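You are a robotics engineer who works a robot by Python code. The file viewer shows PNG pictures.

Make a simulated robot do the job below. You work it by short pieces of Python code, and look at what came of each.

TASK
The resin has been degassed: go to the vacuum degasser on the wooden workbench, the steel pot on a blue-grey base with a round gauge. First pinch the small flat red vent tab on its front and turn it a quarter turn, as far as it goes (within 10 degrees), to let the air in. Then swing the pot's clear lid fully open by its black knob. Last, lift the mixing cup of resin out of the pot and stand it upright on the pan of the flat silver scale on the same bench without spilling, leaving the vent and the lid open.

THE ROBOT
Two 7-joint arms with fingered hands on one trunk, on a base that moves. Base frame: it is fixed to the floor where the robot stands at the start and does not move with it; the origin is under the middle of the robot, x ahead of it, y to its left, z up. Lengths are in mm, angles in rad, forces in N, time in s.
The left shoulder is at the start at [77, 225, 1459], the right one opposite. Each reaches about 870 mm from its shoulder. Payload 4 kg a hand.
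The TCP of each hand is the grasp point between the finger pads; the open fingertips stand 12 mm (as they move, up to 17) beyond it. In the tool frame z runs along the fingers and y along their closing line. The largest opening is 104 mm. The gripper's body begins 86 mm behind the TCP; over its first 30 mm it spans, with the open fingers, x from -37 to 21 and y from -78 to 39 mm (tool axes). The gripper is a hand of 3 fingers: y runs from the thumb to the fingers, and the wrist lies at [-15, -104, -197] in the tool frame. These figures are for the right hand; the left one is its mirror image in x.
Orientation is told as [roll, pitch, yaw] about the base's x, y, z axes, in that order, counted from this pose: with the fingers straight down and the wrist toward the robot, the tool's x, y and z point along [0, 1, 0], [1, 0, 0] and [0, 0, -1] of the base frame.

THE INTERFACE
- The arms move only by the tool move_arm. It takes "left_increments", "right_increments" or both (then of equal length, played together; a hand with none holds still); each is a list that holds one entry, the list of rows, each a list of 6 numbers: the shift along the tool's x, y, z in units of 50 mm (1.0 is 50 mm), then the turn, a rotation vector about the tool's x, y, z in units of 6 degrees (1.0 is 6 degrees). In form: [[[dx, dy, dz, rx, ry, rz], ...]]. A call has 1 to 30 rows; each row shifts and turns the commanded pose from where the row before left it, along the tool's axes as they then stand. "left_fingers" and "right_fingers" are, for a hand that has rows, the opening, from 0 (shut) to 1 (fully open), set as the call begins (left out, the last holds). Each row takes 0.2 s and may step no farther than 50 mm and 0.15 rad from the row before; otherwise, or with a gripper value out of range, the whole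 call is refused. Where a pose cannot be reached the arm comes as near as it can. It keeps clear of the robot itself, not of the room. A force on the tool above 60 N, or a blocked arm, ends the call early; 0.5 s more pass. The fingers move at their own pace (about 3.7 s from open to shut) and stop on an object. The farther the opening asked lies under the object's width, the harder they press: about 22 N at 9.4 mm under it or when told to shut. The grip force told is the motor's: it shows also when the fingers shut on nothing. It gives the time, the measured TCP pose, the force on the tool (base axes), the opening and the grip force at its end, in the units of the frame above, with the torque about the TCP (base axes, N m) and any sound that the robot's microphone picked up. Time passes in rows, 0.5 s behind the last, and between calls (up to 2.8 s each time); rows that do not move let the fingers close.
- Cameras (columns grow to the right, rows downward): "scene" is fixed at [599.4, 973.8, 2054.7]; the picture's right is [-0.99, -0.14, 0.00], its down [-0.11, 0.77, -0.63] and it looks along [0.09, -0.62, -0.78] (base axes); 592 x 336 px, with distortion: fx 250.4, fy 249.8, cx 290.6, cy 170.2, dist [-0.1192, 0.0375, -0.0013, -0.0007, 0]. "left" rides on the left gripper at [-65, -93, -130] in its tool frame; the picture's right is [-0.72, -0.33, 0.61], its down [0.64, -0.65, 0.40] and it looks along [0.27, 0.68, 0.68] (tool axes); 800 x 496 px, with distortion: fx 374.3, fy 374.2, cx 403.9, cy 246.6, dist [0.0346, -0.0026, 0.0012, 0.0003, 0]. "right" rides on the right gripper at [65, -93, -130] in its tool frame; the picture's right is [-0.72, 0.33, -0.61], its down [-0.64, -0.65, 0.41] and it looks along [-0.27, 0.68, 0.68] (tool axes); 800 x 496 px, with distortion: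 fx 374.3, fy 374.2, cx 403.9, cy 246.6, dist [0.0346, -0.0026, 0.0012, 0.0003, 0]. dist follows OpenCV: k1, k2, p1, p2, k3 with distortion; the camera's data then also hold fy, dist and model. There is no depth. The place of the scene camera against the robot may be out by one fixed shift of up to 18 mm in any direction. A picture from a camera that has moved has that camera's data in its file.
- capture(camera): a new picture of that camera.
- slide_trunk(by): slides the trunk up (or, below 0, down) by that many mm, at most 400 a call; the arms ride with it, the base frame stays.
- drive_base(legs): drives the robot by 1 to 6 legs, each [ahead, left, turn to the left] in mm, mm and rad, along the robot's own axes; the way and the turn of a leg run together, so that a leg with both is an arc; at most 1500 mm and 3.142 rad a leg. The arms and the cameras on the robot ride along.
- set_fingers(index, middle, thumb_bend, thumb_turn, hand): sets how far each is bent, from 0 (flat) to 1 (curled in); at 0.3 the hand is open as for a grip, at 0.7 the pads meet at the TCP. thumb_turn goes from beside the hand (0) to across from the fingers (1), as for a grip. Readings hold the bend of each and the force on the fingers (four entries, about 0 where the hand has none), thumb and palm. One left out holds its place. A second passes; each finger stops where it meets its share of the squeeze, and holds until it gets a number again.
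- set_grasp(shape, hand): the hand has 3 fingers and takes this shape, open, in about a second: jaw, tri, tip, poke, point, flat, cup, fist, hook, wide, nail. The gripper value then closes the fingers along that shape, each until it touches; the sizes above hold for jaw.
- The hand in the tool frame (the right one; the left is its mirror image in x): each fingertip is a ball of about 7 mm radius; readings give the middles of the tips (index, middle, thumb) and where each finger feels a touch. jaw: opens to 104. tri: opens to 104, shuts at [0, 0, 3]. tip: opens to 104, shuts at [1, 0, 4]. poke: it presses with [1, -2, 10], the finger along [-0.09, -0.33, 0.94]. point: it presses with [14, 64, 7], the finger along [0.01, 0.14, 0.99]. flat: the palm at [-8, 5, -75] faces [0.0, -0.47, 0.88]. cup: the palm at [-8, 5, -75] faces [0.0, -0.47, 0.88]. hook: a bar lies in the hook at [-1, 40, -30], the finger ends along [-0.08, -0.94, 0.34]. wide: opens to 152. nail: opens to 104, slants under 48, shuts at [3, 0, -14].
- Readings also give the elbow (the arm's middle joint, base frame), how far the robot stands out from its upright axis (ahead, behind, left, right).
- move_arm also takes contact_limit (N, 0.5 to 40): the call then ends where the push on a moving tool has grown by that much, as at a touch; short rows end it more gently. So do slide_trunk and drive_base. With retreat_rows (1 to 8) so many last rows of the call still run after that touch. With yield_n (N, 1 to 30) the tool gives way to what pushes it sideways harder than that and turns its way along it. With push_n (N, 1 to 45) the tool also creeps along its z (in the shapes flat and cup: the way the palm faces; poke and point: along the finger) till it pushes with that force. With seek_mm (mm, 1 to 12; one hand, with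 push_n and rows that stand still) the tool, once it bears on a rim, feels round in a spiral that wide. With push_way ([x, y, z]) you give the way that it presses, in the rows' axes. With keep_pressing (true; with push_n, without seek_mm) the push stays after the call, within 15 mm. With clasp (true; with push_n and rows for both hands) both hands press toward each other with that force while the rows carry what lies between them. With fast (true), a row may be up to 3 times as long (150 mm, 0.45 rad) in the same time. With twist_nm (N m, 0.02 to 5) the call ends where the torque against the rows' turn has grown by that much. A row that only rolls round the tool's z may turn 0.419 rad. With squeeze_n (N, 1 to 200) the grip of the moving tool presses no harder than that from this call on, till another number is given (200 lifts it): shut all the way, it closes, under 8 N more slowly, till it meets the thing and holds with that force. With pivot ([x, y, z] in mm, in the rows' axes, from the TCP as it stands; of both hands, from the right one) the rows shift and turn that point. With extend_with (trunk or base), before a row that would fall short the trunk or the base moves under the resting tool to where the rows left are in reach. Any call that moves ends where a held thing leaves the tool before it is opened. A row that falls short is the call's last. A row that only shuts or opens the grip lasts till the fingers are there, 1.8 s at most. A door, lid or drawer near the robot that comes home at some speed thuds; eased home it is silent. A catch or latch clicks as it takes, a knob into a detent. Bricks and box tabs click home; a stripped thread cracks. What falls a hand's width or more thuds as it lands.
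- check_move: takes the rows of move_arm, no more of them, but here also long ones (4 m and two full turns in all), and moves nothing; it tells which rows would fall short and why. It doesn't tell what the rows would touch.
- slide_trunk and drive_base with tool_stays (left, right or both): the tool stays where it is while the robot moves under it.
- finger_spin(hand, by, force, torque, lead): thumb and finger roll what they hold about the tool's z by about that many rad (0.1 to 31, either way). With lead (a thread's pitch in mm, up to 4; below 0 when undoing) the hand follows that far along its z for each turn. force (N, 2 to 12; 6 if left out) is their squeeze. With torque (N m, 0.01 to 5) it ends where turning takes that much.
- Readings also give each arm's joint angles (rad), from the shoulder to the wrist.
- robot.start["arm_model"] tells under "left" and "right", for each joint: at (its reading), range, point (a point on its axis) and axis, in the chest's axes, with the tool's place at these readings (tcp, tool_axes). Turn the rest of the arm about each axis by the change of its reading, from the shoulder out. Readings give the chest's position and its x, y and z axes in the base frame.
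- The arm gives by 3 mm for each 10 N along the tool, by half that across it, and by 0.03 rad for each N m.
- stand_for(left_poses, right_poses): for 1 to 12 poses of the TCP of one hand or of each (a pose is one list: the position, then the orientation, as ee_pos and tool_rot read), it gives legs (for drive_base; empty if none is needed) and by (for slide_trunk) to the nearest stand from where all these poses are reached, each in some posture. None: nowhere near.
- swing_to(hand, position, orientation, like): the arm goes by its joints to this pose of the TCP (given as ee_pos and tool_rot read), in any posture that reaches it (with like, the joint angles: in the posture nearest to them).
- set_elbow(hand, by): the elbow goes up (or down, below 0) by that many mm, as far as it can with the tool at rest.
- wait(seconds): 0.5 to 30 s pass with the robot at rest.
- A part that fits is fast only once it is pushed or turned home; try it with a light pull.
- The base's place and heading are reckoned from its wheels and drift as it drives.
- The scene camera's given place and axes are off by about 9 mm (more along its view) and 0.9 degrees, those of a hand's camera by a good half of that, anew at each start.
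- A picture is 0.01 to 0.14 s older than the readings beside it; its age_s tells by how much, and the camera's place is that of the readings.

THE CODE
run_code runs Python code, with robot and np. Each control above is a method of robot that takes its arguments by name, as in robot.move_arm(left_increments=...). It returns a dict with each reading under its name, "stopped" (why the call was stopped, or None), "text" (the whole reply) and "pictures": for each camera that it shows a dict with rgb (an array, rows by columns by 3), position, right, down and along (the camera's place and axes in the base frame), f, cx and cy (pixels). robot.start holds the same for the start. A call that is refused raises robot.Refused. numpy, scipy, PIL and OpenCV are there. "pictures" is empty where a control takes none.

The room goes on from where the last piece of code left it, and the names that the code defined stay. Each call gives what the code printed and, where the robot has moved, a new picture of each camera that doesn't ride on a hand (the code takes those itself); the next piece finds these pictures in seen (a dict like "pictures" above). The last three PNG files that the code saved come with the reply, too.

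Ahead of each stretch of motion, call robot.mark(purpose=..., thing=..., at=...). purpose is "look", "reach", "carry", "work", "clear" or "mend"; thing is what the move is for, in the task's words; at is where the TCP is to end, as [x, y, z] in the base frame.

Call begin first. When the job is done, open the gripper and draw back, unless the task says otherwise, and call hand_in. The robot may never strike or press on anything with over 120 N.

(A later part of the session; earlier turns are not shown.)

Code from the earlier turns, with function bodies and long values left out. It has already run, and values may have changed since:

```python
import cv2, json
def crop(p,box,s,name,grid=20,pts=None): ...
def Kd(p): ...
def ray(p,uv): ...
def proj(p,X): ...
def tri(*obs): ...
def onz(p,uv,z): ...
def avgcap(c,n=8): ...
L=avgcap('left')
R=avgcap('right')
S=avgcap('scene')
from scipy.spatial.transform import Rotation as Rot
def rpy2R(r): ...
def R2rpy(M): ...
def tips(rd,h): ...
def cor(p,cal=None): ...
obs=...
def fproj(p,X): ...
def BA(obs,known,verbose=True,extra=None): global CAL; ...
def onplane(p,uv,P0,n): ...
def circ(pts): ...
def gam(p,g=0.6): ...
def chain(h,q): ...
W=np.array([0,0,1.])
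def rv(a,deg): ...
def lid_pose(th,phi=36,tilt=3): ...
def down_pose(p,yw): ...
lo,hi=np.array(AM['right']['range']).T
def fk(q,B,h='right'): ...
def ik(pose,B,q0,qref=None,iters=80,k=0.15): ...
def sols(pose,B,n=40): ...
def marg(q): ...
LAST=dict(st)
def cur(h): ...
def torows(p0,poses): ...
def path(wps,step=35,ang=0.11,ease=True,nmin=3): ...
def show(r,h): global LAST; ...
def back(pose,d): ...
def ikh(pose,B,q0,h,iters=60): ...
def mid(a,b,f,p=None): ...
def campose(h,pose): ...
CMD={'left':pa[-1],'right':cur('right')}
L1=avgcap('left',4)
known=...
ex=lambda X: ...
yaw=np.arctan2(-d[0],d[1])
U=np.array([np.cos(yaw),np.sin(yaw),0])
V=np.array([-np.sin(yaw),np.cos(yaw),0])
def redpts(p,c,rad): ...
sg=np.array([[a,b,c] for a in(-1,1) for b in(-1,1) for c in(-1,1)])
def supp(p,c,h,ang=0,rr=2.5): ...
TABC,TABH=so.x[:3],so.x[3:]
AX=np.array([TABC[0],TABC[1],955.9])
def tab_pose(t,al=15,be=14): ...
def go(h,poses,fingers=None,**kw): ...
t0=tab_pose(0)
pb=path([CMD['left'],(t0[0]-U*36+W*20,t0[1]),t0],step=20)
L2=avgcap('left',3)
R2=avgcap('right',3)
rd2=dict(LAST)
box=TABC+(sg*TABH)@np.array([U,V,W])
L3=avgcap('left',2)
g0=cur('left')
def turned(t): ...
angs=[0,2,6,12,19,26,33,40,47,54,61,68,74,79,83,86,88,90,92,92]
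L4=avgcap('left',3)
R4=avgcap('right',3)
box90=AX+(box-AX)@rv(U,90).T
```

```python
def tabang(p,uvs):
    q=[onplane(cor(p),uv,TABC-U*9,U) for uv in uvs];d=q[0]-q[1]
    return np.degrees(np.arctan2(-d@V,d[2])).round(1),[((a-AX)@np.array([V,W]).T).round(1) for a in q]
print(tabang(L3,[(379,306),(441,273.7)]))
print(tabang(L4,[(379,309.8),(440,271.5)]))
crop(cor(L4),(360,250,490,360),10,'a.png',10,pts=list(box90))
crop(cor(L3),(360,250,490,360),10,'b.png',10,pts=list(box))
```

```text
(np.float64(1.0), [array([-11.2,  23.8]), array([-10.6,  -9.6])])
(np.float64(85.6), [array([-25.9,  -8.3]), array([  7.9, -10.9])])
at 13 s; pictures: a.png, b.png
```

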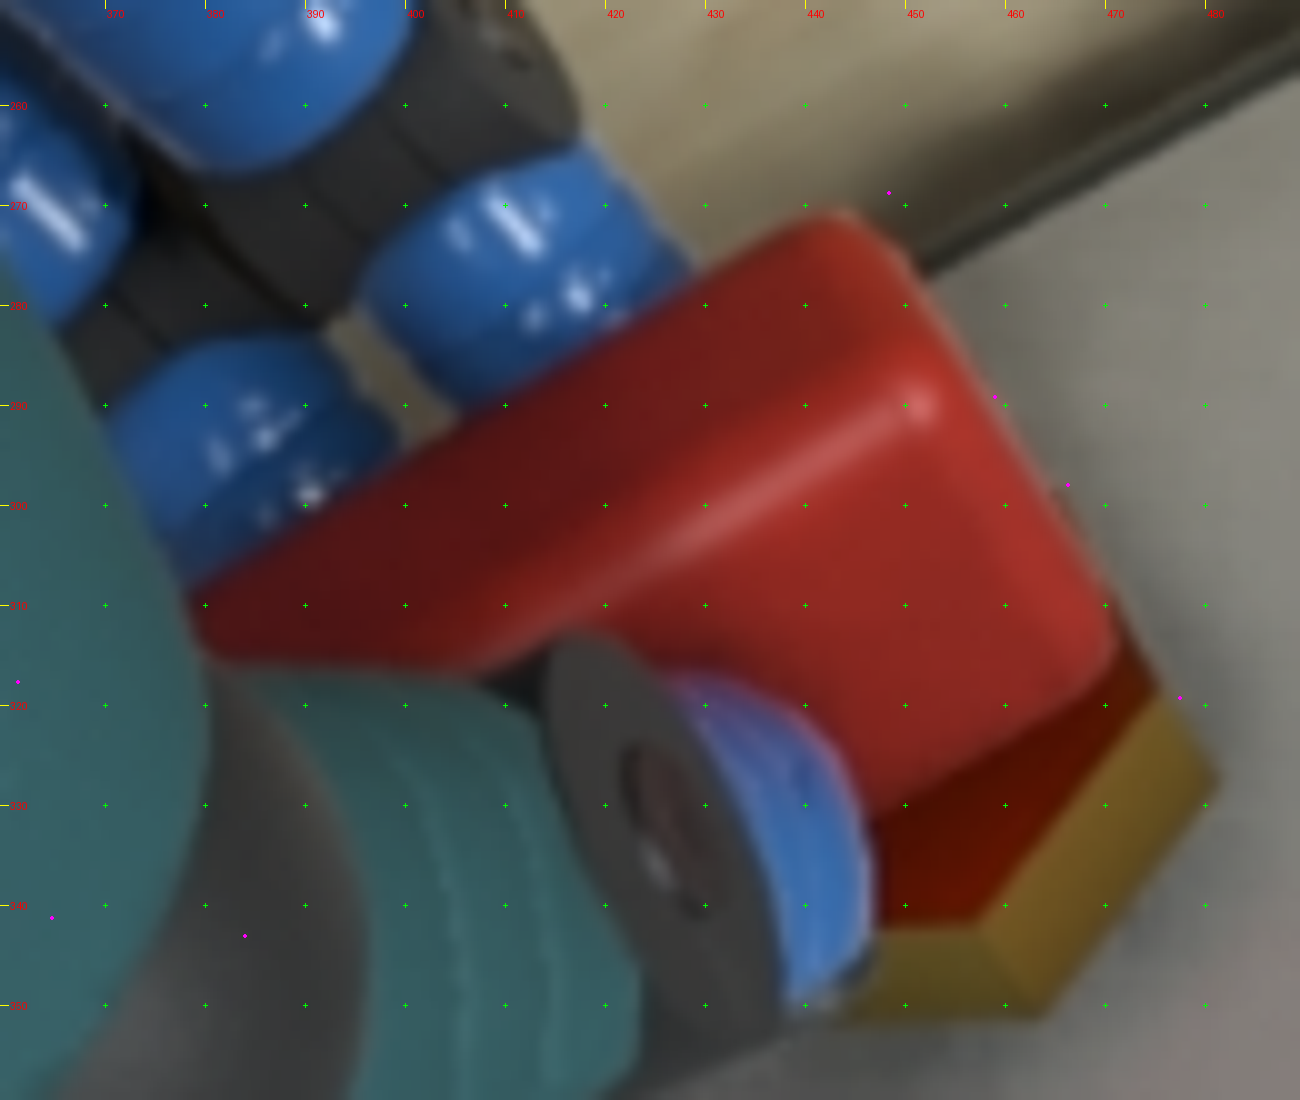

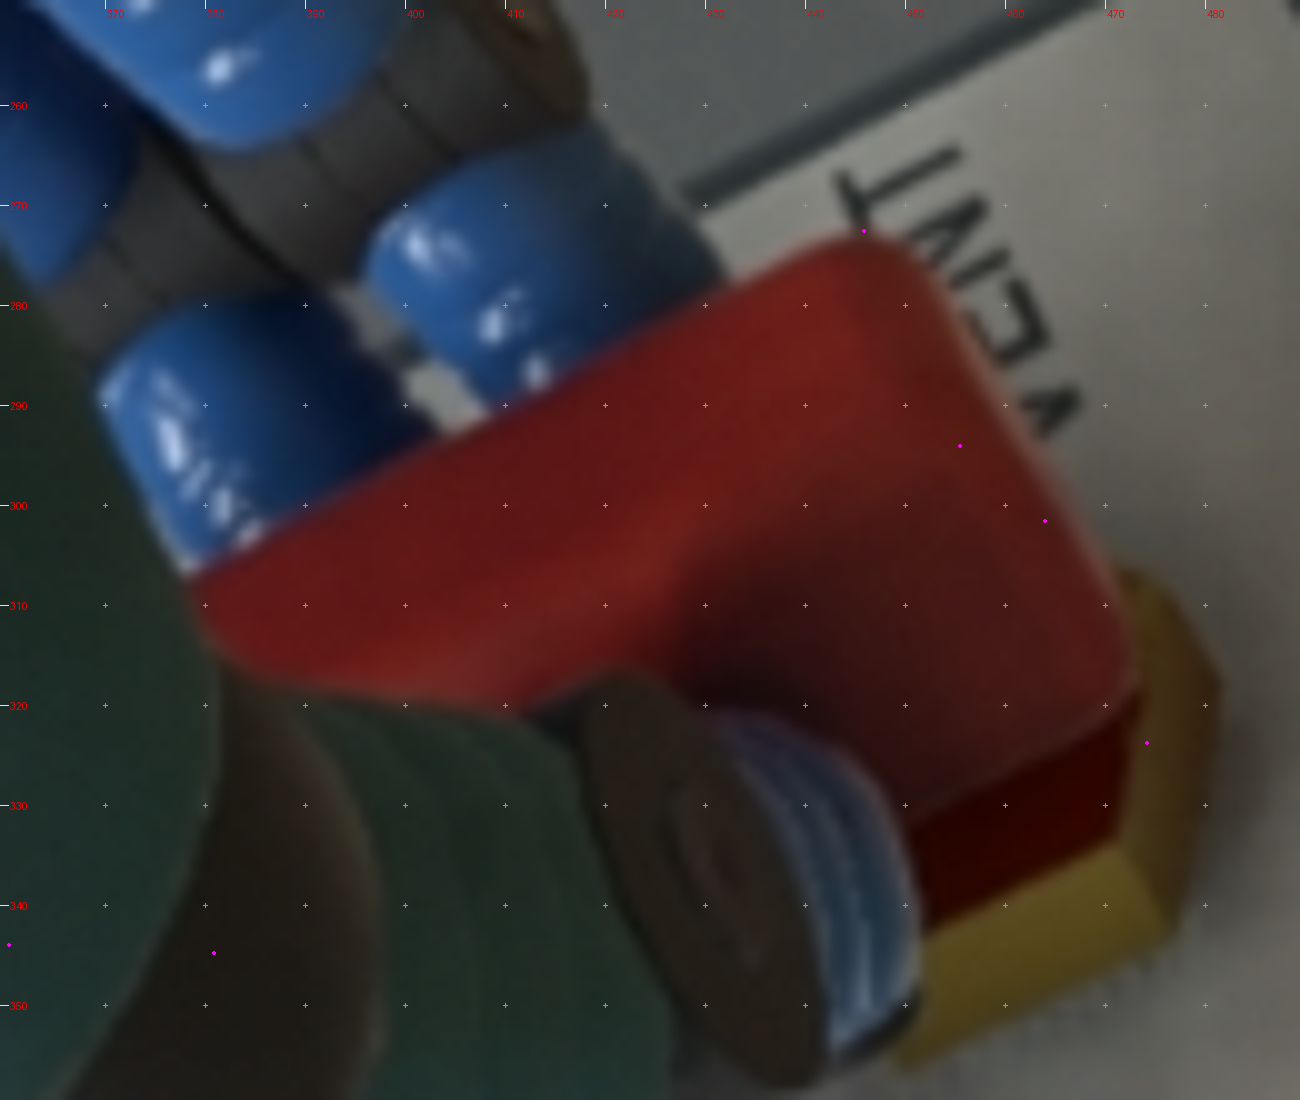

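```python
r=go('left',[turned(a) for a in(94,96,97.5,99,99)],twist_nm=0.25)
print('turned',np.degrees(Rot.from_matrix(cur('left')[1]@g0[1].T).as_rotvec())@U)
L5=avgcap('left',3)
crop(cor(L5),(360,250,490,360),10,'a.png',10,pts=list(box90))
```

```text
stopped: None t 14.5
  left_ee_pos: [615.2, 153.4, 958.9]
  left_tool_rot: [-0.626, 1.321, 2.715]
  left_contact_force: [1.6, 0.1, -0.6]
  left_torque: [-0.22, -0.01, 0.02]
  left_finger_gap: 10.9
  left_gripper_force: 22.2
  left_shape: jaw
  left_bend: [0.63, 0.65, 0.67, 1.0]
  left_finger forces: [17.9, 6.3, 0.0, 0.1, 17.6, 0.0]
  left_fingertips: [[-4.9, 15.3, 4.2], [11.6, 14.4, 3.9], [0.1, -10.0, 2.3]]
  left_touch: [[-5.2, 11.7, 3.0], [11.0, 9.3, 2.9], [0.7, -6.2, 3.1]]
  left_joint angles: [1.087, 0.487, -1.904, 1.375, 0.361, -1.093, -1.161]
  left_elbow: [370.1, 297.3, 1329.4]
  left joints allow a turn about the tool's z of: [1.571, -1.396]
  trunk travel left (down, up): [-873.0, 67.0]
  robot x, y, heading: [2.2, 1.5, -0.006]
  stands out: [631.0, 304.0, 379.0, 397.0]
  chest position: [4.8, 0.5, 1457.0]
  chest axes: [[1.0, 0.0, -0.004], [0.0, 1.0, -0.0005], [0.004, 0.0005, 1.0]]
  err [ 0.1 -1.   1.3] [-0.5  0.   0.2]
turned 98.50188585355026
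at 15 s; pictures: scene, a.png
```

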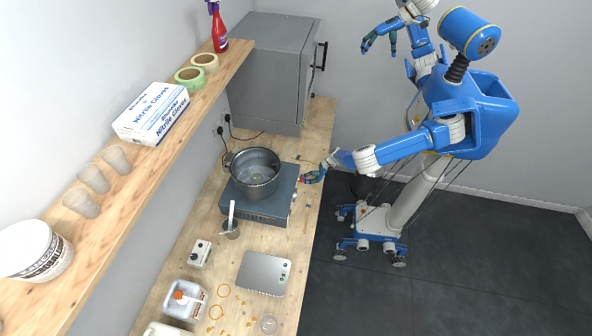

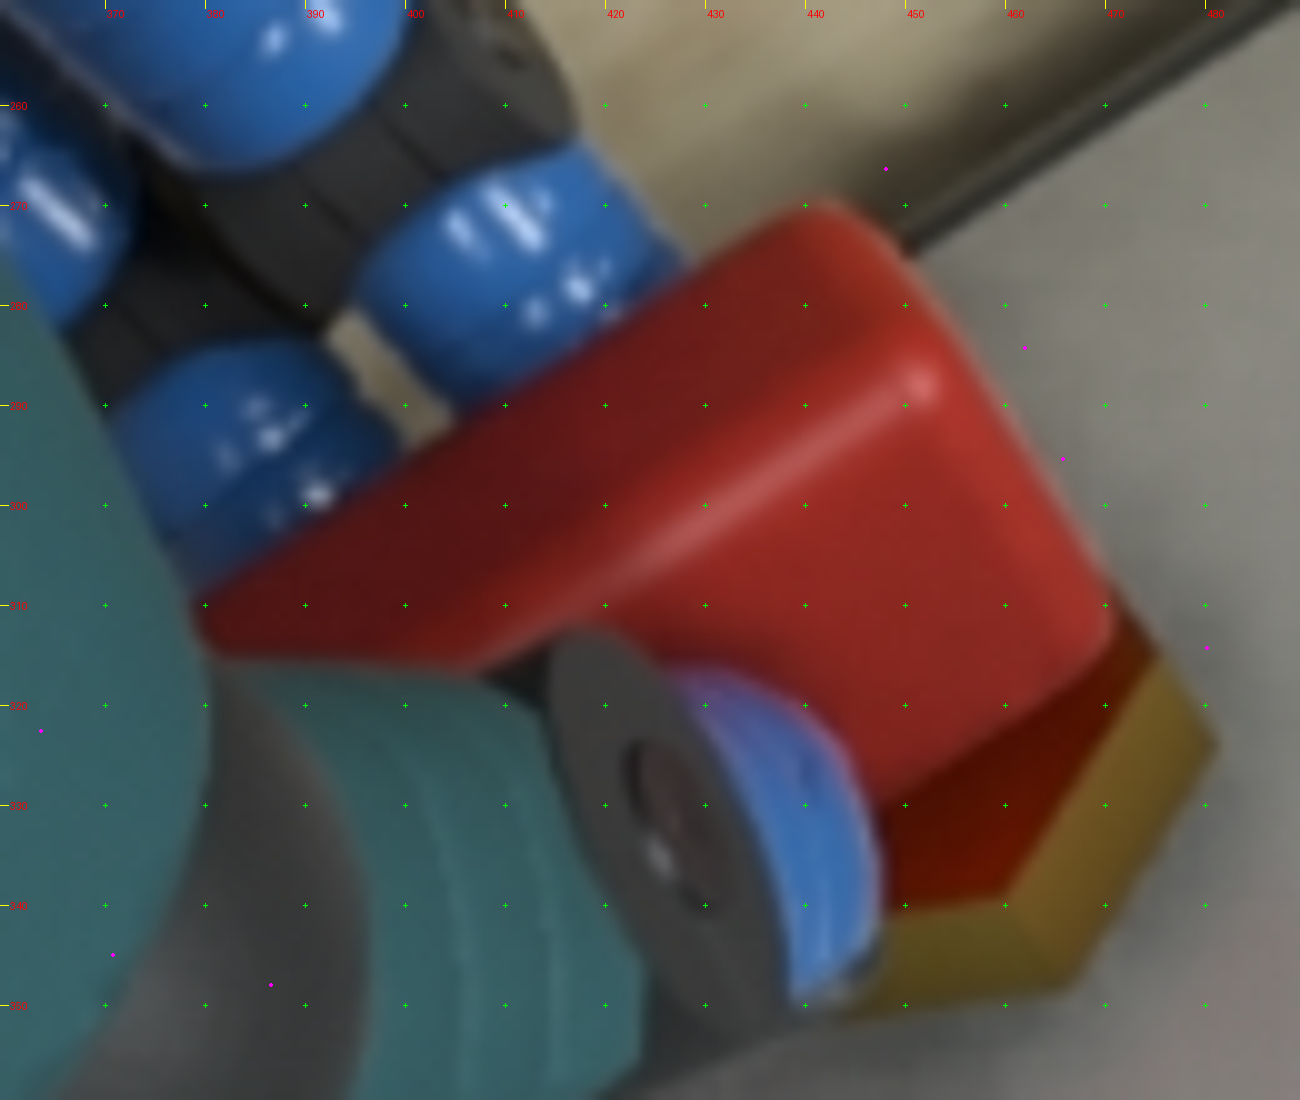

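```python
print(tabang(L5,[(379,310),(440,270)]))
c=CMD['left'];park=(np.array([490,200,1090.]),turned(85)[1])
robot.mark(purpose="clear",thing="red vent tab",at=[490,200,1090])
c1=(c[0]+W*1.0,c[1])
pp=[c,c1,c1,c1,(c1[0]-U*8,c[1]),(c1[0]-U*22+W*2,c[1])]
pp+=path([pp[-1],mid(c,park,.4,c[0]-U*75+W*40+V*10),park],step=32,ease=False)
pp=pp[:-1]+[mid(pp[-2],pp[-1],.7),pp[-1]]
print(np.array([p for p,_ in pp]).round())
r=go('left',pp,fingers=0.26)
R6=avgcap('right',4);L6=avgcap('left',3);rd6=dict(LAST)
crop(cor(R6),(130,220,230,300),10,'b.png',20,pts=list(box90))
crop(cor(L6),(0,0,800,496),2,'a.png',50,pts=list(box90))
crop(cor(R6),(180,95,230,140),20,'c.png',10)
```

```text
(np.float64(90.7), [array([-26.2, -11.1]), array([  8.2, -10.7])])
[[ 615.  154.  958.]
 [ 615.  154.  959.]
 [ 615.  154.  959.]
 [ 615.  154.  959.]
 [ 607.  155.  959.]
 [ 593.  156.  961.]
 [ 569.  162.  976.]
 [ 546.  169.  993.]
 [ 528.  176. 1013.]
 [ 513.  184. 1037.]
 [ 501.  192. 1063.]
 [ 493.  198. 1082.]
 [ 490.  200. 1090.]]
stopped: None t 19.0
  left_ee_pos: [487.2, 199.2, 1091.2]
  left_tool_rot: [0.304, 1.295, -2.673]
  left_contact_force: [-0.5, 0.7, -0.7]
  left_torque: [-0.02, -0.02, -0.01]
  left_finger_gap: 29.1
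  left_gripper_force: 0.0
  left_shape: jaw
  left_bend: [0.6, 0.59, 0.58, 1.0]
  left_finger forces: [0.1, 0.0, 0.0, 0.0, 0.0, 0.1]
  left_fingertips: [[-6.5, 20.3, 3.5], [10.5, 20.9, 4.6], [-0.3, -21.0, 2.8]]
  left_joint angles: [1.201, 1.023, -1.913, 2.253, 0.239, -1.246, -0.96]
  left_elbow: [328.9, 430.6, 1428.2]
  left joints allow a turn about the tool's z of: [1.92, -5.061]
  trunk travel left (down, up): [-873.0, 67.0]
  robot x, y, heading: [2.2, 1.5, -0.006]
  stands out: [507.0, 304.0, 512.0, 396.0]
  chest position: [3.0, 0.5, 1456.5]
  chest axes: [[1.0, 0.0, -0.0021], [0.0, 1.0, -0.0006], [0.0021, 0.0006, 1.0]]
  err [-2.8 -0.8  1.2] [ 0.  -0.1 -0.2]
at 19 s; pictures: scene, b.png, a.png, c.png
```

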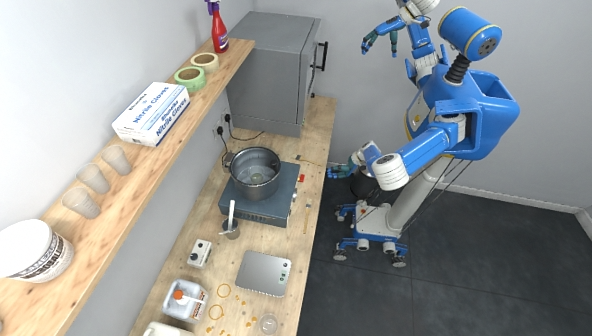

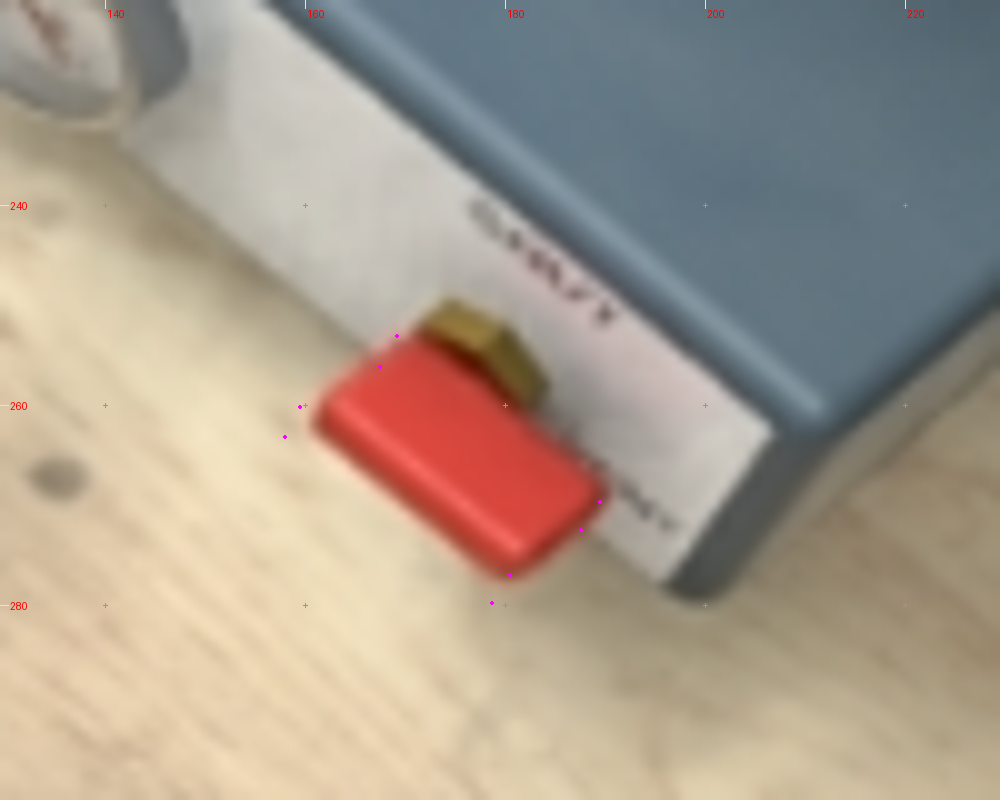

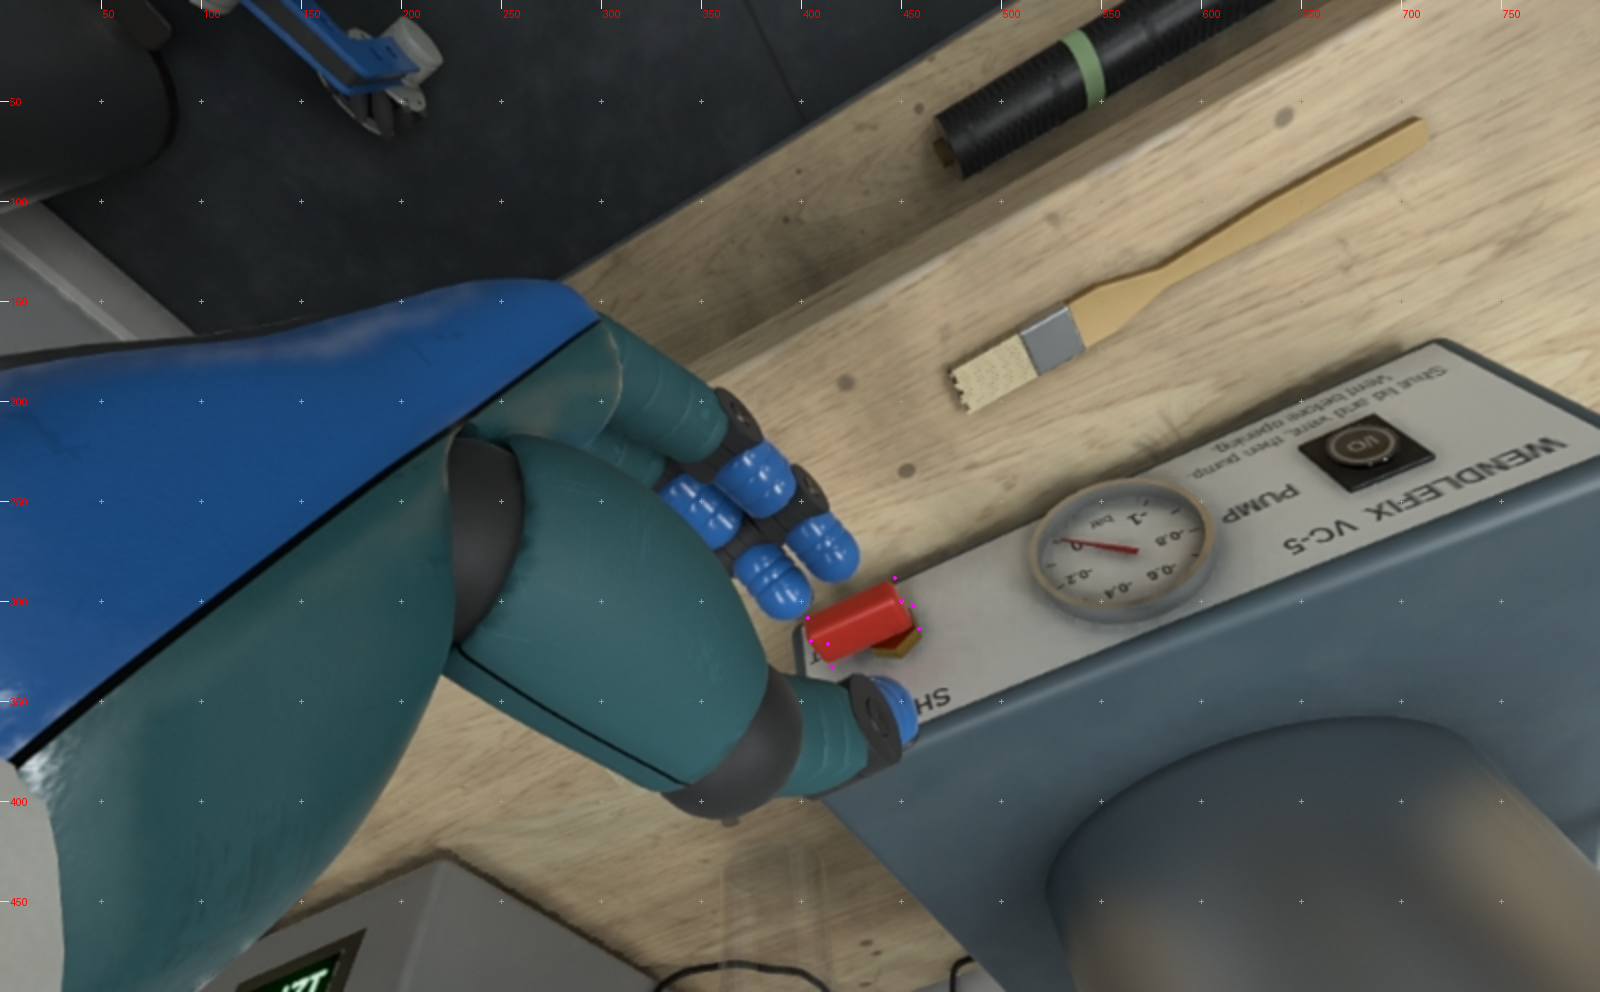

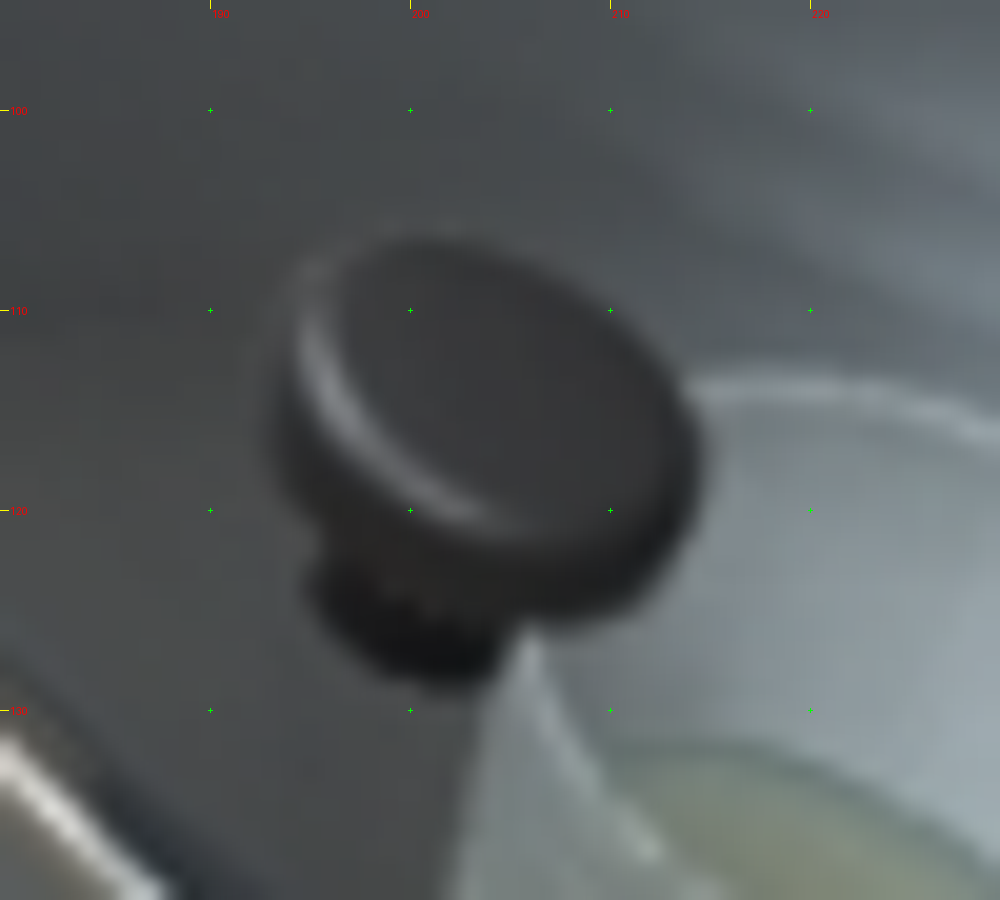

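```python
L6['sig']=0.8
obs['knot1'].append((L6,(452.7,234.7)));obs['knot2'].append((L6,(422.5,190.8)));obs['knot7'].append((L6,(432.5,470.7)))
obs['low1'].append((L6,(459,53.3)));obs['lowedge'].append((L6,(465,28)));obs['brushferrule'].append((L6,(525.7,169.3)))
X=BA(obs,known,extra=ex,verbose=False)
for k in['knobtop','knobfoot','hingeL','hingeR','cuprim','low1','lowedge','knot1','shelfR','bracketR','sock']:print(k,X[k].round(1))
Lc,Rc,Sc=cor(L),cor(R),cor(S);zb=901
HINGE=(X['hingeL']+X['hingeR'])/2
F=np.array([U,V,W]);O=np.array([HINGE[0],HINGE[1],0])
def loc(p): return ((np.array(p)-O)@F.T).round(1)
print('knob',loc(X['knobtop']),'cup',loc(X['cuprim']))
print('wall',[loc(onz(p,u,zb)) for p,u in[(Rc,(340,187)),(Rc,(394,241)),(Lc,(355,269)),(Lc,(420,217))]],loc(X['bracketR']),loc(X['sock']))
zs=X['shelfR'][2]
print('shelf',[loc(onz(p,u,zs)) for p,u in[(Rc,(447,0)),(Lc,(316,0)),(Lc,(191,150))]],loc(X['shelfR']),loc(onplane(Rc,(540,139),X['shelfR'],U)))
print('low edge',[loc(onz(cor(L6),u,X['low1'][2])) for u in[(280,138),(400,62),(498,0)]],'bench edge',[loc(onz(cor(L6),u,zb)) for u in[(400,172),(700,3)]])
print('oven',loc(onz(cor(L6),(221,426),zb)),loc(onz(Rc,(321,350),zb)),'handle',loc(tri((cor(L1),(250,55)),(Sc,(323.5,70)))[0]),loc(tri((cor(L1),(159,89)),(Sc,(326.5,42)))[0]))
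print('bracket',[loc(onplane(cor(L1),u,X['bracketR'],V)) for u in[(173,482),(187,482),(230,476),(280,465),(328,454)]])
print('bracketL',loc(onplane(Lc,(343,97),X['bracketR'],U)))
print('beaker',loc(onz(Rc,(308,261),zb)),loc(onz(Lc,(714,103),zb)),loc(tri((Lc,(711,68)),(Rc,(330,243)))[0]))
print('bin',onz(cor(L6),(87,55),0),onz(cor(L6),(75,78),0),'wheel',onz(cor(L6),(195,66),50),onz(cor(L6),(170,55),50))
print('scale',[loc(onz(Sc,u,920)) for u in[(245,249),(291.5,259),(283,298),(233.5,285)]])
```

```text
knobtop [ 745.7  262.2 1196.6]
knobfoot [ 747.   263.  1169.2]
hingeL [ 972.3  294.7 1163.9]
hingeR [ 964.7  195.4 1163.9]
cuprim [ 833.9  255.3 1101.7]
low1 [617.9 358.5 231.8]
lowedge [580.8 394.  231.7]
knot1 [593.3 203.6 900.3]
shelfR [ 902.  -158.1 1541.4]
bracketR [1131.   -58.  1331.2]
sock [1134.    12.2 1110.4]
knob [-223.5   -1.1 1196.6] cup [-135.    -0.8 1101.7]
wall [array([ 186.5, -227.4,  901. ]), array([ 187. , -467.8,  901. ]), array([183.1, 636.6, 901. ]), array([181.4, 350.3, 901. ])] [ 186.7 -288.8 1331.2] [ 184.  -218.5 1110.4]
shelf [array([ -34.5, -154. , 1541.4]), array([ -40.8,  121.5, 1541.4]), array([ -39. ,  418. , 1541.4])] [ -33.3 -407.2 1541.4] [ -33.4 -407.1 1521.4]
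low edge [array([-405.5, -402.3,  231.8]), array([-410.3,  -46.9,  231.8]), array([-411.6,  201.3,  231.8])] bench edge [array([-458.1,  -85.7,  901. ]), array([-461.1,  162.6,  901. ])]
oven [-251.8 -481.5  901. ] [-254.3 -470.4  901. ] handle [-328.5 -907.7 1159.7] [-328.2 -911.1 1354.8]
bracket [array([  10. , -288.8, 1517.8]), array([  31.4, -288.9, 1510.1]), array([  82.6, -288.8, 1469.2]), array([ 134.1, -288.9, 1404.5]), array([ 187.5, -288.8, 1332.6])]
bracketL [ 186.8  240.9 1330.1]
beaker [ -93.4 -306.1  901. ] [ -92.4 -310.5  901. ] [ -92.1 -307.7 1006.2]
bin [ 124.9 -464.5    0. ] [ 141.3 -542.6    0. ] wheel [ 293.9 -236.8   50. ] [ 242.8 -267.5   50. ]
scale [array([-163.3,  317.6,  920. ]), array([-382.4,  314.1,  920. ]), array([-383.8,  485.8,  920. ]), array([-165.9,  483.6,  920. ])]
at 19 s; pictures: none, as the robot has not moved
```

```python
KNOB=HINGE+U*-223.3+W*26.5
def lid_pose(th,phi=42,tilt=-2):
    z=np.cos(np.radians(phi))*V+np.sin(np.radians(phi))*U;x=-W;y=np.cross(z,x)
    M=np.array([x,y,z]).T;M=M@rv([0,1,0],tilt)
    p=KNOB-M@np.array([-1.3,0,3.0])
    Q=rv(V,th);return HINGE+Q@(p-HINGE),Q@M
def handsph(g):
    def seg(a,b,n): return [np.array(a)*(1-t)+np.array(b)*t for t in np.linspace(0,1,n)]
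    s=[]
    for xs in((6,8,11,14),(-11,-12,-15,-18)):
        J=[(xs[0],g+7,4,7),(xs[1],g*.75+22,-8,7.5),(xs[2],g*.5+39,-35,9),(xs[3],30,-82,10)]
        for i in range(3): s+=seg(J[i],J[i+1],3)[:-1]
    J=[(0,-g-7,3,7),(0,-g*.8-18,-18,8),(0,-g*.5-32,-50,11),(0,-g*.2-36,-80,14),(0,-38,-105,14)]
    for i in range(4): s+=seg(J[i],J[i+1],4)[:-1]
    for x in(-20,-6,8): s+=seg((x,25,-92,15),(x-2,-50,-135,17),6)
    s+=[(-15,-71,-153,35),(65,-93,-130,20),(45,-95,-150,14),(20,-88,-162,14)]
    return np.array(s,float)
def boxd(P,lo_,hi_):
    d=np.maximum(np.array(lo_)-P,P-np.array(hi_));return np.linalg.norm(np.maximum(d,0),axis=1)+np.minimum(d.max(1),0)
def cyld(P,c,r,z0,z1):
    d=np.c_[np.linalg.norm(P[:,:2]-c,axis=1)-r,np.maximum(z0-P[:,2],P[:,2]-z1)];return np.linalg.norm(np.maximum(d,0),axis=1)+np.minimum(d.max(1),0)
brk=np.array([np.interp(np.linspace(0,4,40),range(5),a) for a in([10,31,83,134,187],[1518,1508,1465,1400,1330])]).T
def clear(Sp,th):
    P=(Sp[:,:3]-O)@F.T;r=Sp[:,3];D={}
    D['wall']=185-P[:,0];D['shelf']=boxd(P,(-39,-408,1520),(200,1200,1544));D['oven']=boxd(P,(-255,-950,900),(200,-470,1440))
    D['bracket']=np.hypot(np.linalg.norm(P[:,None,[0,2]]-brk,axis=2).min(1),np.maximum(np.abs(P[:,1]+289)-12,0))
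    rad=np.linalg.norm(P[:,:2]-[-135,0],axis=1)
    D['pot']=np.hypot(np.maximum(np.abs(rad-112)-6,0),np.maximum(P[:,2]-1155,0));D['base']=boxd(P,(-322,-166,900),(15,166,1015))
    D['beaker']=cyld(P,[-92,-308],50,900,1010);D['sticks']=boxd(P,(-100,150,900),(-20,340,1080));D['bench']=boxd(P,(-460,-1000,860),(200,1000,901))
    t=np.radians(th);q=P-[0,0,HINGE[2]];Pl=np.c_[-np.cos(t)*q[:,0]+np.sin(t)*q[:,2],q[:,1],np.sin(t)*q[:,0]+np.cos(t)*q[:,2]]
    D['lid']=cyld(Pl,[135,0],125,-9,5);D['knob']=np.minimum(cyld(Pl,[223.3,0],17,20,33),cyld(Pl,[223.3,0],9,5,21))
    return {k:float((v-r).min()) for k,v in D.items()}
def armsph(q,B,g):
    p,M,ps,ax=fk(q,B);H=handsph(g);H[:,:3]=p+H[:,:3]@M.T
    A=[np.r_[ps[1]*(1-t)+ps[3]*t,60] for t in np.linspace(0,1,7)]+[np.r_[ps[4]*(1-t)+ps[5]*t,50-8*t] for t in np.linspace(0,1,7)]
    A+=[np.r_[ps[5]+s*15*ax[5],38] for s in(-1,1)]
    return np.r_[H,np.array(A)]
def evalarc(B,phi,q0,tmax=108):
    q,e=ik(lid_pose(0,phi),B,q0,qref=np.array(q0),iters=40);m=9;C={};E=e;qs=[]
    for th in np.linspace(0,tmax,13):
        q,e=ikh(lid_pose(th,phi),B,q,'right',20);E=max(E,e);m=min(m,marg(q));qs.append(q)
        for k,v in clear(armsph(q,B,17),th).items(): C[k]=min(C.get(k,999),round(v))
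    return E,m,C,qs
def stand(hd,v,gap=45,z=1458):
    a=np.radians(hd)-yaw;ext=306*abs(np.cos(a))+240*abs(np.sin(a));p=O+U*(-410-gap-ext)+V*v;return (p[0],p[1],hd,z)
for hd in(75,85):
  for v in(-400,-330,-260):
    for z in(1458,1380):
      B=stand(hd,v,z=z);E,m,C,qs=evalarc(B,42,[-0.8,0.3,0.5,2.3,-1.3,0.5,0.4])
      print(np.round(B),round(E,3),round(m,2),{k:v for k,v in C.items() if v<60 and k!='knob'},qs[0].round(2),qs[-1].round(2))
```

```text
[ 192.  -93.   75. 1458.] 0.005 0.14 {'wall': 27, 'shelf': 26, 'oven': -20, 'bracket': 14, 'pot': 19, 'lid': 3} [-0.42  0.32  0.34  2.04 -1.46  0.37  0.34] [ 0.71  1.29  0.56  0.18 -1.35  1.32  1.9 ]
[ 192.  -93.   75. 1380.] 0.003 0.15 {'wall': 26, 'shelf': 27, 'oven': 53, 'bracket': 16, 'pot': 19, 'lid': 4} [-0.35  0.28  0.48  2.22 -1.88  0.55  0.83] [ 0.9   1.35  0.76  0.18 -1.73  1.37  2.02]
[ 198.  -23.   75. 1458.] 0.001 0.26 {'wall': 25, 'shelf': 23, 'oven': -55, 'bracket': 10, 'pot': 19, 'lid': 4} [-0.58  0.21  0.46  2.12 -1.27  0.52  0.17] [ 0.17  1.38  0.31  0.51 -0.62  1.22  1.96]
[ 198.  -23.   75. 1380.] 0.001 0.13 {'wall': 25, 'shelf': 26, 'oven': -41, 'bracket': 14, 'pot': 19, 'lid': 4} [-0.64  0.42  0.48  2.3  -1.5   0.37  0.62] [ 0.29  1.43  0.51  0.52 -0.94  1.29  2.15]
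[ 204.   47.   75. 1458.] 0.0 0.22 {'wall': 25, 'shelf': 22, 'oven': -32, 'bracket': 11, 'pot': 19, 'lid': 4} [-0.71  0.11  0.58  2.16 -1.12  0.69  0.04] [-0.18  1.45  0.35  0.58 -0.3   1.26  1.89]
[ 204.   47.   75. 1380.] 0.0 0.09 {'wall': 25, 'shelf': 23, 'oven': -36, 'bracket': 12, 'pot': 19, 'lid': 4} [-0.79  0.25  0.63  2.35 -1.19  0.55  0.33] [-0.28  1.61  0.33  0.57 -0.15  1.26  1.97]
[ 241.  -97.   85. 1458.] 0.001 0.16 {'wall': 23, 'shelf': 27, 'oven': -27, 'bracket': 11, 'pot': 19, 'lid': 4} [-0.62  0.16  0.42  2.18 -1.4   0.34  0.24] [-0.07  1.11  1.04  0.92 -1.25  1.19  2.26]
[ 241.  -97.   85. 1380.] 0.001 0.04 {'wall': 21, 'shelf': 29, 'oven': 41, 'bracket': 16, 'pot': 19, 'lid': 4} [-0.55  0.12  0.57  2.38 -1.88  0.51  0.8 ] [ 0.15  1.17  1.21  0.93 -1.58  1.37  2.42]
[ 247.  -27.   85. 1458.] 0.001 0.09 {'wall': 25, 'shelf': 23, 'oven': -73, 'bracket': 2, 'pot': 19, 'lid': 4} [-0.75 -0.01  0.54  2.24 -1.2   0.55  0.04] [-0.71  1.28  0.83  0.98 -0.35  1.    1.96]
[ 247.  -27.   85. 1380.] 0.08 0.02 {'wall': 23, 'shelf': 26, 'oven': -64, 'bracket': 7, 'pot': 19, 'lid': -4} [-0.87  0.2   0.55  2.44 -1.36  0.34  0.43] [-0.62  1.29  1.09  0.99 -0.71  1.09  2.25]
[ 253.   43.   85. 1458.] 0.007 0.02 {'wall': 25, 'shelf': 22, 'oven': -37, 'bracket': 5, 'pot': 19, 'lid': 4} [-0.88 -0.14  0.66  2.25 -1.03  0.75 -0.08] [-0.91  1.21  0.93  0.99 -0.25  1.1   1.9 ]
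[ 253.   43.   85. 1380.] 0.124 0.02 {'wall': 25, 'shelf': 24, 'oven': -35, 'bracket': 8, 'pot': 19, 'lid': -9} [-0.97 -0.04  0.71  2.46 -1.08  0.63  0.17] [-0.96  1.26  1.15  1.   -0.39  1.12  2.09]
at 19 s; pictures: none, as the robot has not moved
```

```python
import time
def ikj2(pose,B,j2,q0=(-0.3,0.1,0.5,2.2,-1.7,0.6,0.6)):
    q=np.array(q0,float);q[1]=j2;idx=[0,2,3,4,5,6]
    for it in range(60):
        p,M,ps,ax=fk(q,B);e=np.r_[(pose[0]-p)/300,cv2.Rodrigues(pose[1]@M.T)[0].ravel()]
        if np.linalg.norm(e)<1e-3:break
        J=np.r_[np.cross(ax,p-ps).T/300,ax.T][:,idx];dq=J.T@np.linalg.solve(J@J.T+1e-3*np.eye(6),e);dq*=min(1,.3/np.abs(dq).max());q[idx]+=dq;q=np.clip(q,lo+.02,hi-.02)
    return q,np.linalg.norm(e)
def follow(q,B,poses,ths,gs,sub=1):
    m=9;C={};E=0;qs=[]
    for i,ps_ in enumerate(poses):
        a=fk(q,B)[:2]
        for f in np.arange(1,sub+1)/sub: q,e=ikh(mid(a,ps_,f) if f<1 else ps_,B,q,'right',20)
        E=max(E,e);m=min(m,marg(q));qs.append(q)
        for k,v in clear(armsph(q,B,gs if np.isscalar(gs) else gs[i]),ths if np.isscalar(ths) else ths[i]).items(): C[k]=min(C.get(k,999),round(v))
    return E,m,C,qs
t=time.time();res=[]
ths=np.linspace(0,108,28);arc=[lid_pose(a,44) for a in ths]
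for hd in(78,82):
  for v in(-450,-400,-350):
    for z in(1458,1400):
      for j2 in(-0.1,0.05,0.2):
        B=stand(hd,v,z=z);q,e=ikj2(arc[0],B,j2)
        if e>.01: continue
        E,m,C,qs=follow(q,B,arc,ths,17)
        el=np.array([chain('right',q)[2][3] for q in qs])
        print(hd,v,z,j2,round(E,3),round(m,2),[C[k] for k in('oven','wall','shelf','bracket','pot','beaker','base')],qs[0].round(2),qs[-1].round(2),el[np.argmax(el[:,1])].round())
print(time.time()-t)
```

```text
78 -450 1458 -0.1 0.007 0.15 [79, 25, 17, 13, 19, 178, 85] [-0.16 -0.1   0.63  2.02 -1.85  0.72  0.37] [ 0.81  1.25  1.15  0.19 -2.06  1.33  1.92] [  42. -212. -319.]
78 -450 1458 0.05 0.007 0.15 [78, 25, 18, 12, 19, 178, 85] [-0.25  0.05  0.49  2.02 -1.8   0.55  0.45] [ 0.8   1.25  1.04  0.18 -1.94  1.32  1.93] [  12. -256. -315.]
78 -450 1458 0.2 0.007 0.15 [63, 25, 18, 12, 19, 178, 85] [-0.31  0.2   0.37  2.01 -1.76  0.39  0.52] [ 0.79  1.26  0.96  0.18 -1.85  1.31  1.93] [  16. -295. -309.]
78 -450 1400 -0.1 0.004 0.15 [79, 24, 18, 14, 19, 178, 85] [-0.09 -0.1   0.68  2.17 -2.04  0.83  0.61] [ 0.95  1.3   1.18  0.18 -2.23  1.36  2.  ] [  63. -214. -320.]
78 -450 1400 0.05 0.004 0.15 [79, 24, 18, 14, 19, 169, 85] [-0.19  0.05  0.55  2.16 -2.03  0.66  0.73] [ 0.93  1.31  1.07  0.18 -2.1   1.35  2.01] [  30. -258. -317.]
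78 -450 1400 0.2 0.004 0.15 [79, 24, 18, 13, 19, 159, 85] [-0.27  0.2   0.44  2.16 -2.06  0.51  0.87] [ 0.91  1.31  0.97  0.18 -1.99  1.34  2.01] [  31. -297. -311.]
78 -400 1458 -0.1 0.0 0.25 [98, 22, 18, 16, 19, 178, 85] [-0.29 -0.1   0.64  2.11 -1.72  0.74  0.33] [ 0.53  1.16  1.09  0.53 -1.79  1.41  2.1 ] [  -2. -211. -313.]
78 -400 1458 0.05 0.0 0.25 [57, 22, 18, 14, 19, 178, 85] [-0.39  0.05  0.5   2.1  -1.65  0.56  0.37] [ 0.48  1.18  0.98  0.53 -1.64  1.37  2.1 ] [ -34. -253. -304.]
78 -400 1458 0.2 0.0 0.26 [24, 22, 18, 13, 19, 178, 85] [-0.46  0.2   0.4   2.1  -1.57  0.39  0.38] [ 0.44  1.2   0.88  0.52 -1.52  1.34  2.1 ] [ -57. -295. -289.]
78 -400 1400 -0.1 0.001 0.16 [117, 22, 19, 18, 19, 160, 85] [-0.23 -0.1   0.7   2.25 -1.91  0.83  0.58] [ 0.66  1.21  1.15  0.55 -1.96  1.48  2.18] [  18. -213. -317.]
78 -400 1400 0.05 0.0 0.16 [94, 22, 19, 17, 19, 150, 85] [-0.34  0.05  0.58  2.25 -1.89  0.66  0.67] [ 0.61  1.23  1.05  0.54 -1.82  1.44  2.19] [ -19. -256. -308.]
78 -400 1400 0.2 0.0 0.16 [62, 21, 19, 16, 19, 150, 84] [-0.42  0.2   0.48  2.24 -1.89  0.49  0.77] [ 0.57  1.25  0.96  0.54 -1.71  1.41  2.2 ] [ -36. -298. -296.]
78 -350 1458 -0.1 0.001 0.18 [57, 22, 18, 15, 19, 178, 85] [-0.43 -0.1   0.66  2.16 -1.57  0.75  0.27] [ 0.27  1.18  1.01  0.66 -1.47  1.39  2.16] [ -45. -207. -301.]
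78 -350 1458 0.05 0.001 0.19 [6, 22, 18, 12, 19, 178, 85] [-0.53  0.05  0.53  2.16 -1.47  0.57  0.25] [ 0.18  1.23  0.87  0.65 -1.26  1.32  2.14] [ -79. -248. -287.]
78 -350 1458 0.2 0.001 0.2 [-45, 23, 17, 10, 19, 178, 85] [-0.6   0.2   0.42  2.15 -1.32  0.41  0.19] [ 0.09  1.29  0.7   0.65 -1.01  1.24  2.1 ] [-103. -289. -268.]
78 -350 1400 -0.1 0.0 0.09 [97, 21, 19, 18, 19, 147, 85] [-0.37 -0.1   0.74  2.32 -1.75  0.84  0.53] [ 0.39  1.24  1.09  0.67 -1.65  1.47  2.25] [ -28. -211. -307.]
78 -350 1400 0.05 0.001 0.1 [52, 21, 19, 16, 19, 155, 85] [-0.49  0.05  0.61  2.31 -1.7   0.65  0.58] [ 0.31  1.27  0.99  0.66 -1.49  1.41  2.25] [ -68. -252. -292.]
78 -350 1400 0.2 0.001 0.1 [19, 21, 19, 14, 19, 170, 85] [-0.58  0.2   0.51  2.3  -1.66  0.47  0.61] [ 0.25  1.29  0.9   0.66 -1.35  1.36  2.24] [ -97. -293. -271.]
82 -450 1458 -0.1 0.001 0.26 [92, 22, 18, 16, 19, 178, 85] [-0.25 -0.1   0.61  2.08 -1.82  0.65  0.39] [ 0.54  1.1   1.22  0.64 -1.95  1.41  2.15] [  11. -211. -316.]
82 -450 1458 0.05 0.001 0.26 [78, 22, 18, 15, 19, 178, 85] [-0.34  0.05  0.48  2.08 -1.79  0.48  0.46] [ 0.49  1.11  1.14  0.64 -1.84  1.38  2.16] [ -19. -254. -309.]
82 -450 1458 0.2 0.001 0.27 [56, 22, 18, 14, 19, 178, 85] [-0.41  0.2   0.37  2.08 -1.77  0.32  0.55] [ 0.46  1.12  1.09  0.64 -1.76  1.35  2.17] [ -11. -283. -307.]
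82 -450 1400 -0.1 0.0 0.17 [102, 21, 18, 18, 19, 166, 85] [-0.18 -0.1   0.67  2.23 -2.03  0.76  0.64] [ 0.68  1.15  1.27  0.65 -2.12  1.48  2.22] [  32. -213. -319.]
82 -450 1400 0.05 0.001 0.18 [95, 21, 19, 17, 19, 151, 85] [-0.29  0.05  0.55  2.22 -2.05  0.6   0.77] [ 0.62  1.17  1.19  0.65 -1.99  1.44  2.24] [  11. -256. -315.]
82 -450 1400 0.2 0.0 0.18 [71, 21, 19, 16, 19, 144, 85] [-0.37  0.2   0.45  2.22 -2.11  0.45  0.94] [ 0.57  1.18  1.11  0.65 -1.88  1.41  2.25] [  -0. -292. -307.]
82 -400 1458 -0.1 0.0 0.18 [72, 21, 19, 16, 19, 178, 85] [-0.4  -0.1   0.61  2.16 -1.67  0.65  0.32] [ 0.29  1.1   1.16  0.77 -1.66  1.4   2.23] [ -35. -207. -304.]
82 -400 1458 0.05 0.0 0.18 [36, 21, 19, 14, 19, 178, 85] [-0.49  0.05  0.49  2.15 -1.6   0.47  0.34] [ 0.22  1.13  1.08  0.77 -1.53  1.34  2.23] [ -67. -249. -293.]
82 -400 1458 0.2 0.001 0.19 [8, 21, 19, 12, 19, 178, 85] [-0.56  0.2   0.39  2.15 -1.5   0.31  0.33] [ 0.17  1.15  1.01  0.77 -1.43  1.3   2.22] [ -89. -291. -276.]
82 -400 1400 -0.1 0.0 0.09 [109, 20, 19, 18, 19, 141, 85] [-0.34 -0.1   0.69  2.31 -1.88  0.75  0.6 ] [ 0.42  1.16  1.23  0.78 -1.84  1.49  2.31] [ -18. -211. -310.]
82 -400 1400 0.05 0.0 0.09 [73, 20, 20, 17, 19, 137, 85] [-0.45  0.05  0.57  2.3  -1.88  0.57  0.69] [ 0.35  1.18  1.16  0.78 -1.72  1.43  2.32] [ -54. -252. -297.]
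82 -400 1400 0.2 0.001 0.1 [47, 20, 20, 15, 18, 140, 84] [-0.53  0.2   0.47  2.3  -1.9   0.41  0.81] [ 0.3   1.2   1.1   0.78 -1.62  1.39  2.32] [ -69. -290. -286.]
82 -350 1458 -0.1 0.0 0.13 [18, 21, 18, 12, 19, 178, 85] [-0.55 -0.1   0.62  2.21 -1.49  0.66  0.22] [-0.03  1.15  1.07  0.85 -1.29  1.31  2.24] [ -81. -202. -286.]
82 -350 1458 0.05 0.0 0.14 [-36, 22, 18, 9, 19, 178, 85] [-0.65  0.05  0.5   2.21 -1.36  0.48  0.17] [-0.15  1.2   0.94  0.84 -1.05  1.21  2.19] [-112. -242. -269.]
82 -350 1458 0.2 0.022 0.02 [-69, 23, 14, -1, 19, 178, 85] [-0.72  0.2   0.4   2.2  -1.16  0.32  0.04] [-0.6   1.52  0.41  0.81  0.04  1.02  1.81] [-135. -283. -249.]
82 -350 1400 -0.1 0.0 0.03 [60, 19, 20, 16, 19, 143, 85] [-0.5  -0.1   0.71  2.37 -1.69  0.73  0.52] [ 0.1   1.2   1.18  0.85 -1.49  1.41  2.35] [ -68. -206. -292.]
82 -350 1400 0.05 0.0 0.03 [22, 20, 20, 14, 19, 159, 85] [-0.62  0.05  0.59  2.36 -1.65  0.54  0.55] [ 0.01  1.23  1.11  0.85 -1.34  1.35  2.34] [-105. -246. -273.]
82 -350 1400 0.2 0.0 0.04 [-5, 20, 20, 12, 19, 178, 85] [-0.7   0.2   0.5   2.36 -1.59  0.37  0.57] [-0.06  1.25  1.05  0.85 -1.23  1.3   2.32] [-132. -286. -250.]
1.684767484664917
at 19 s; pictures: none, as the robot has not moved
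```

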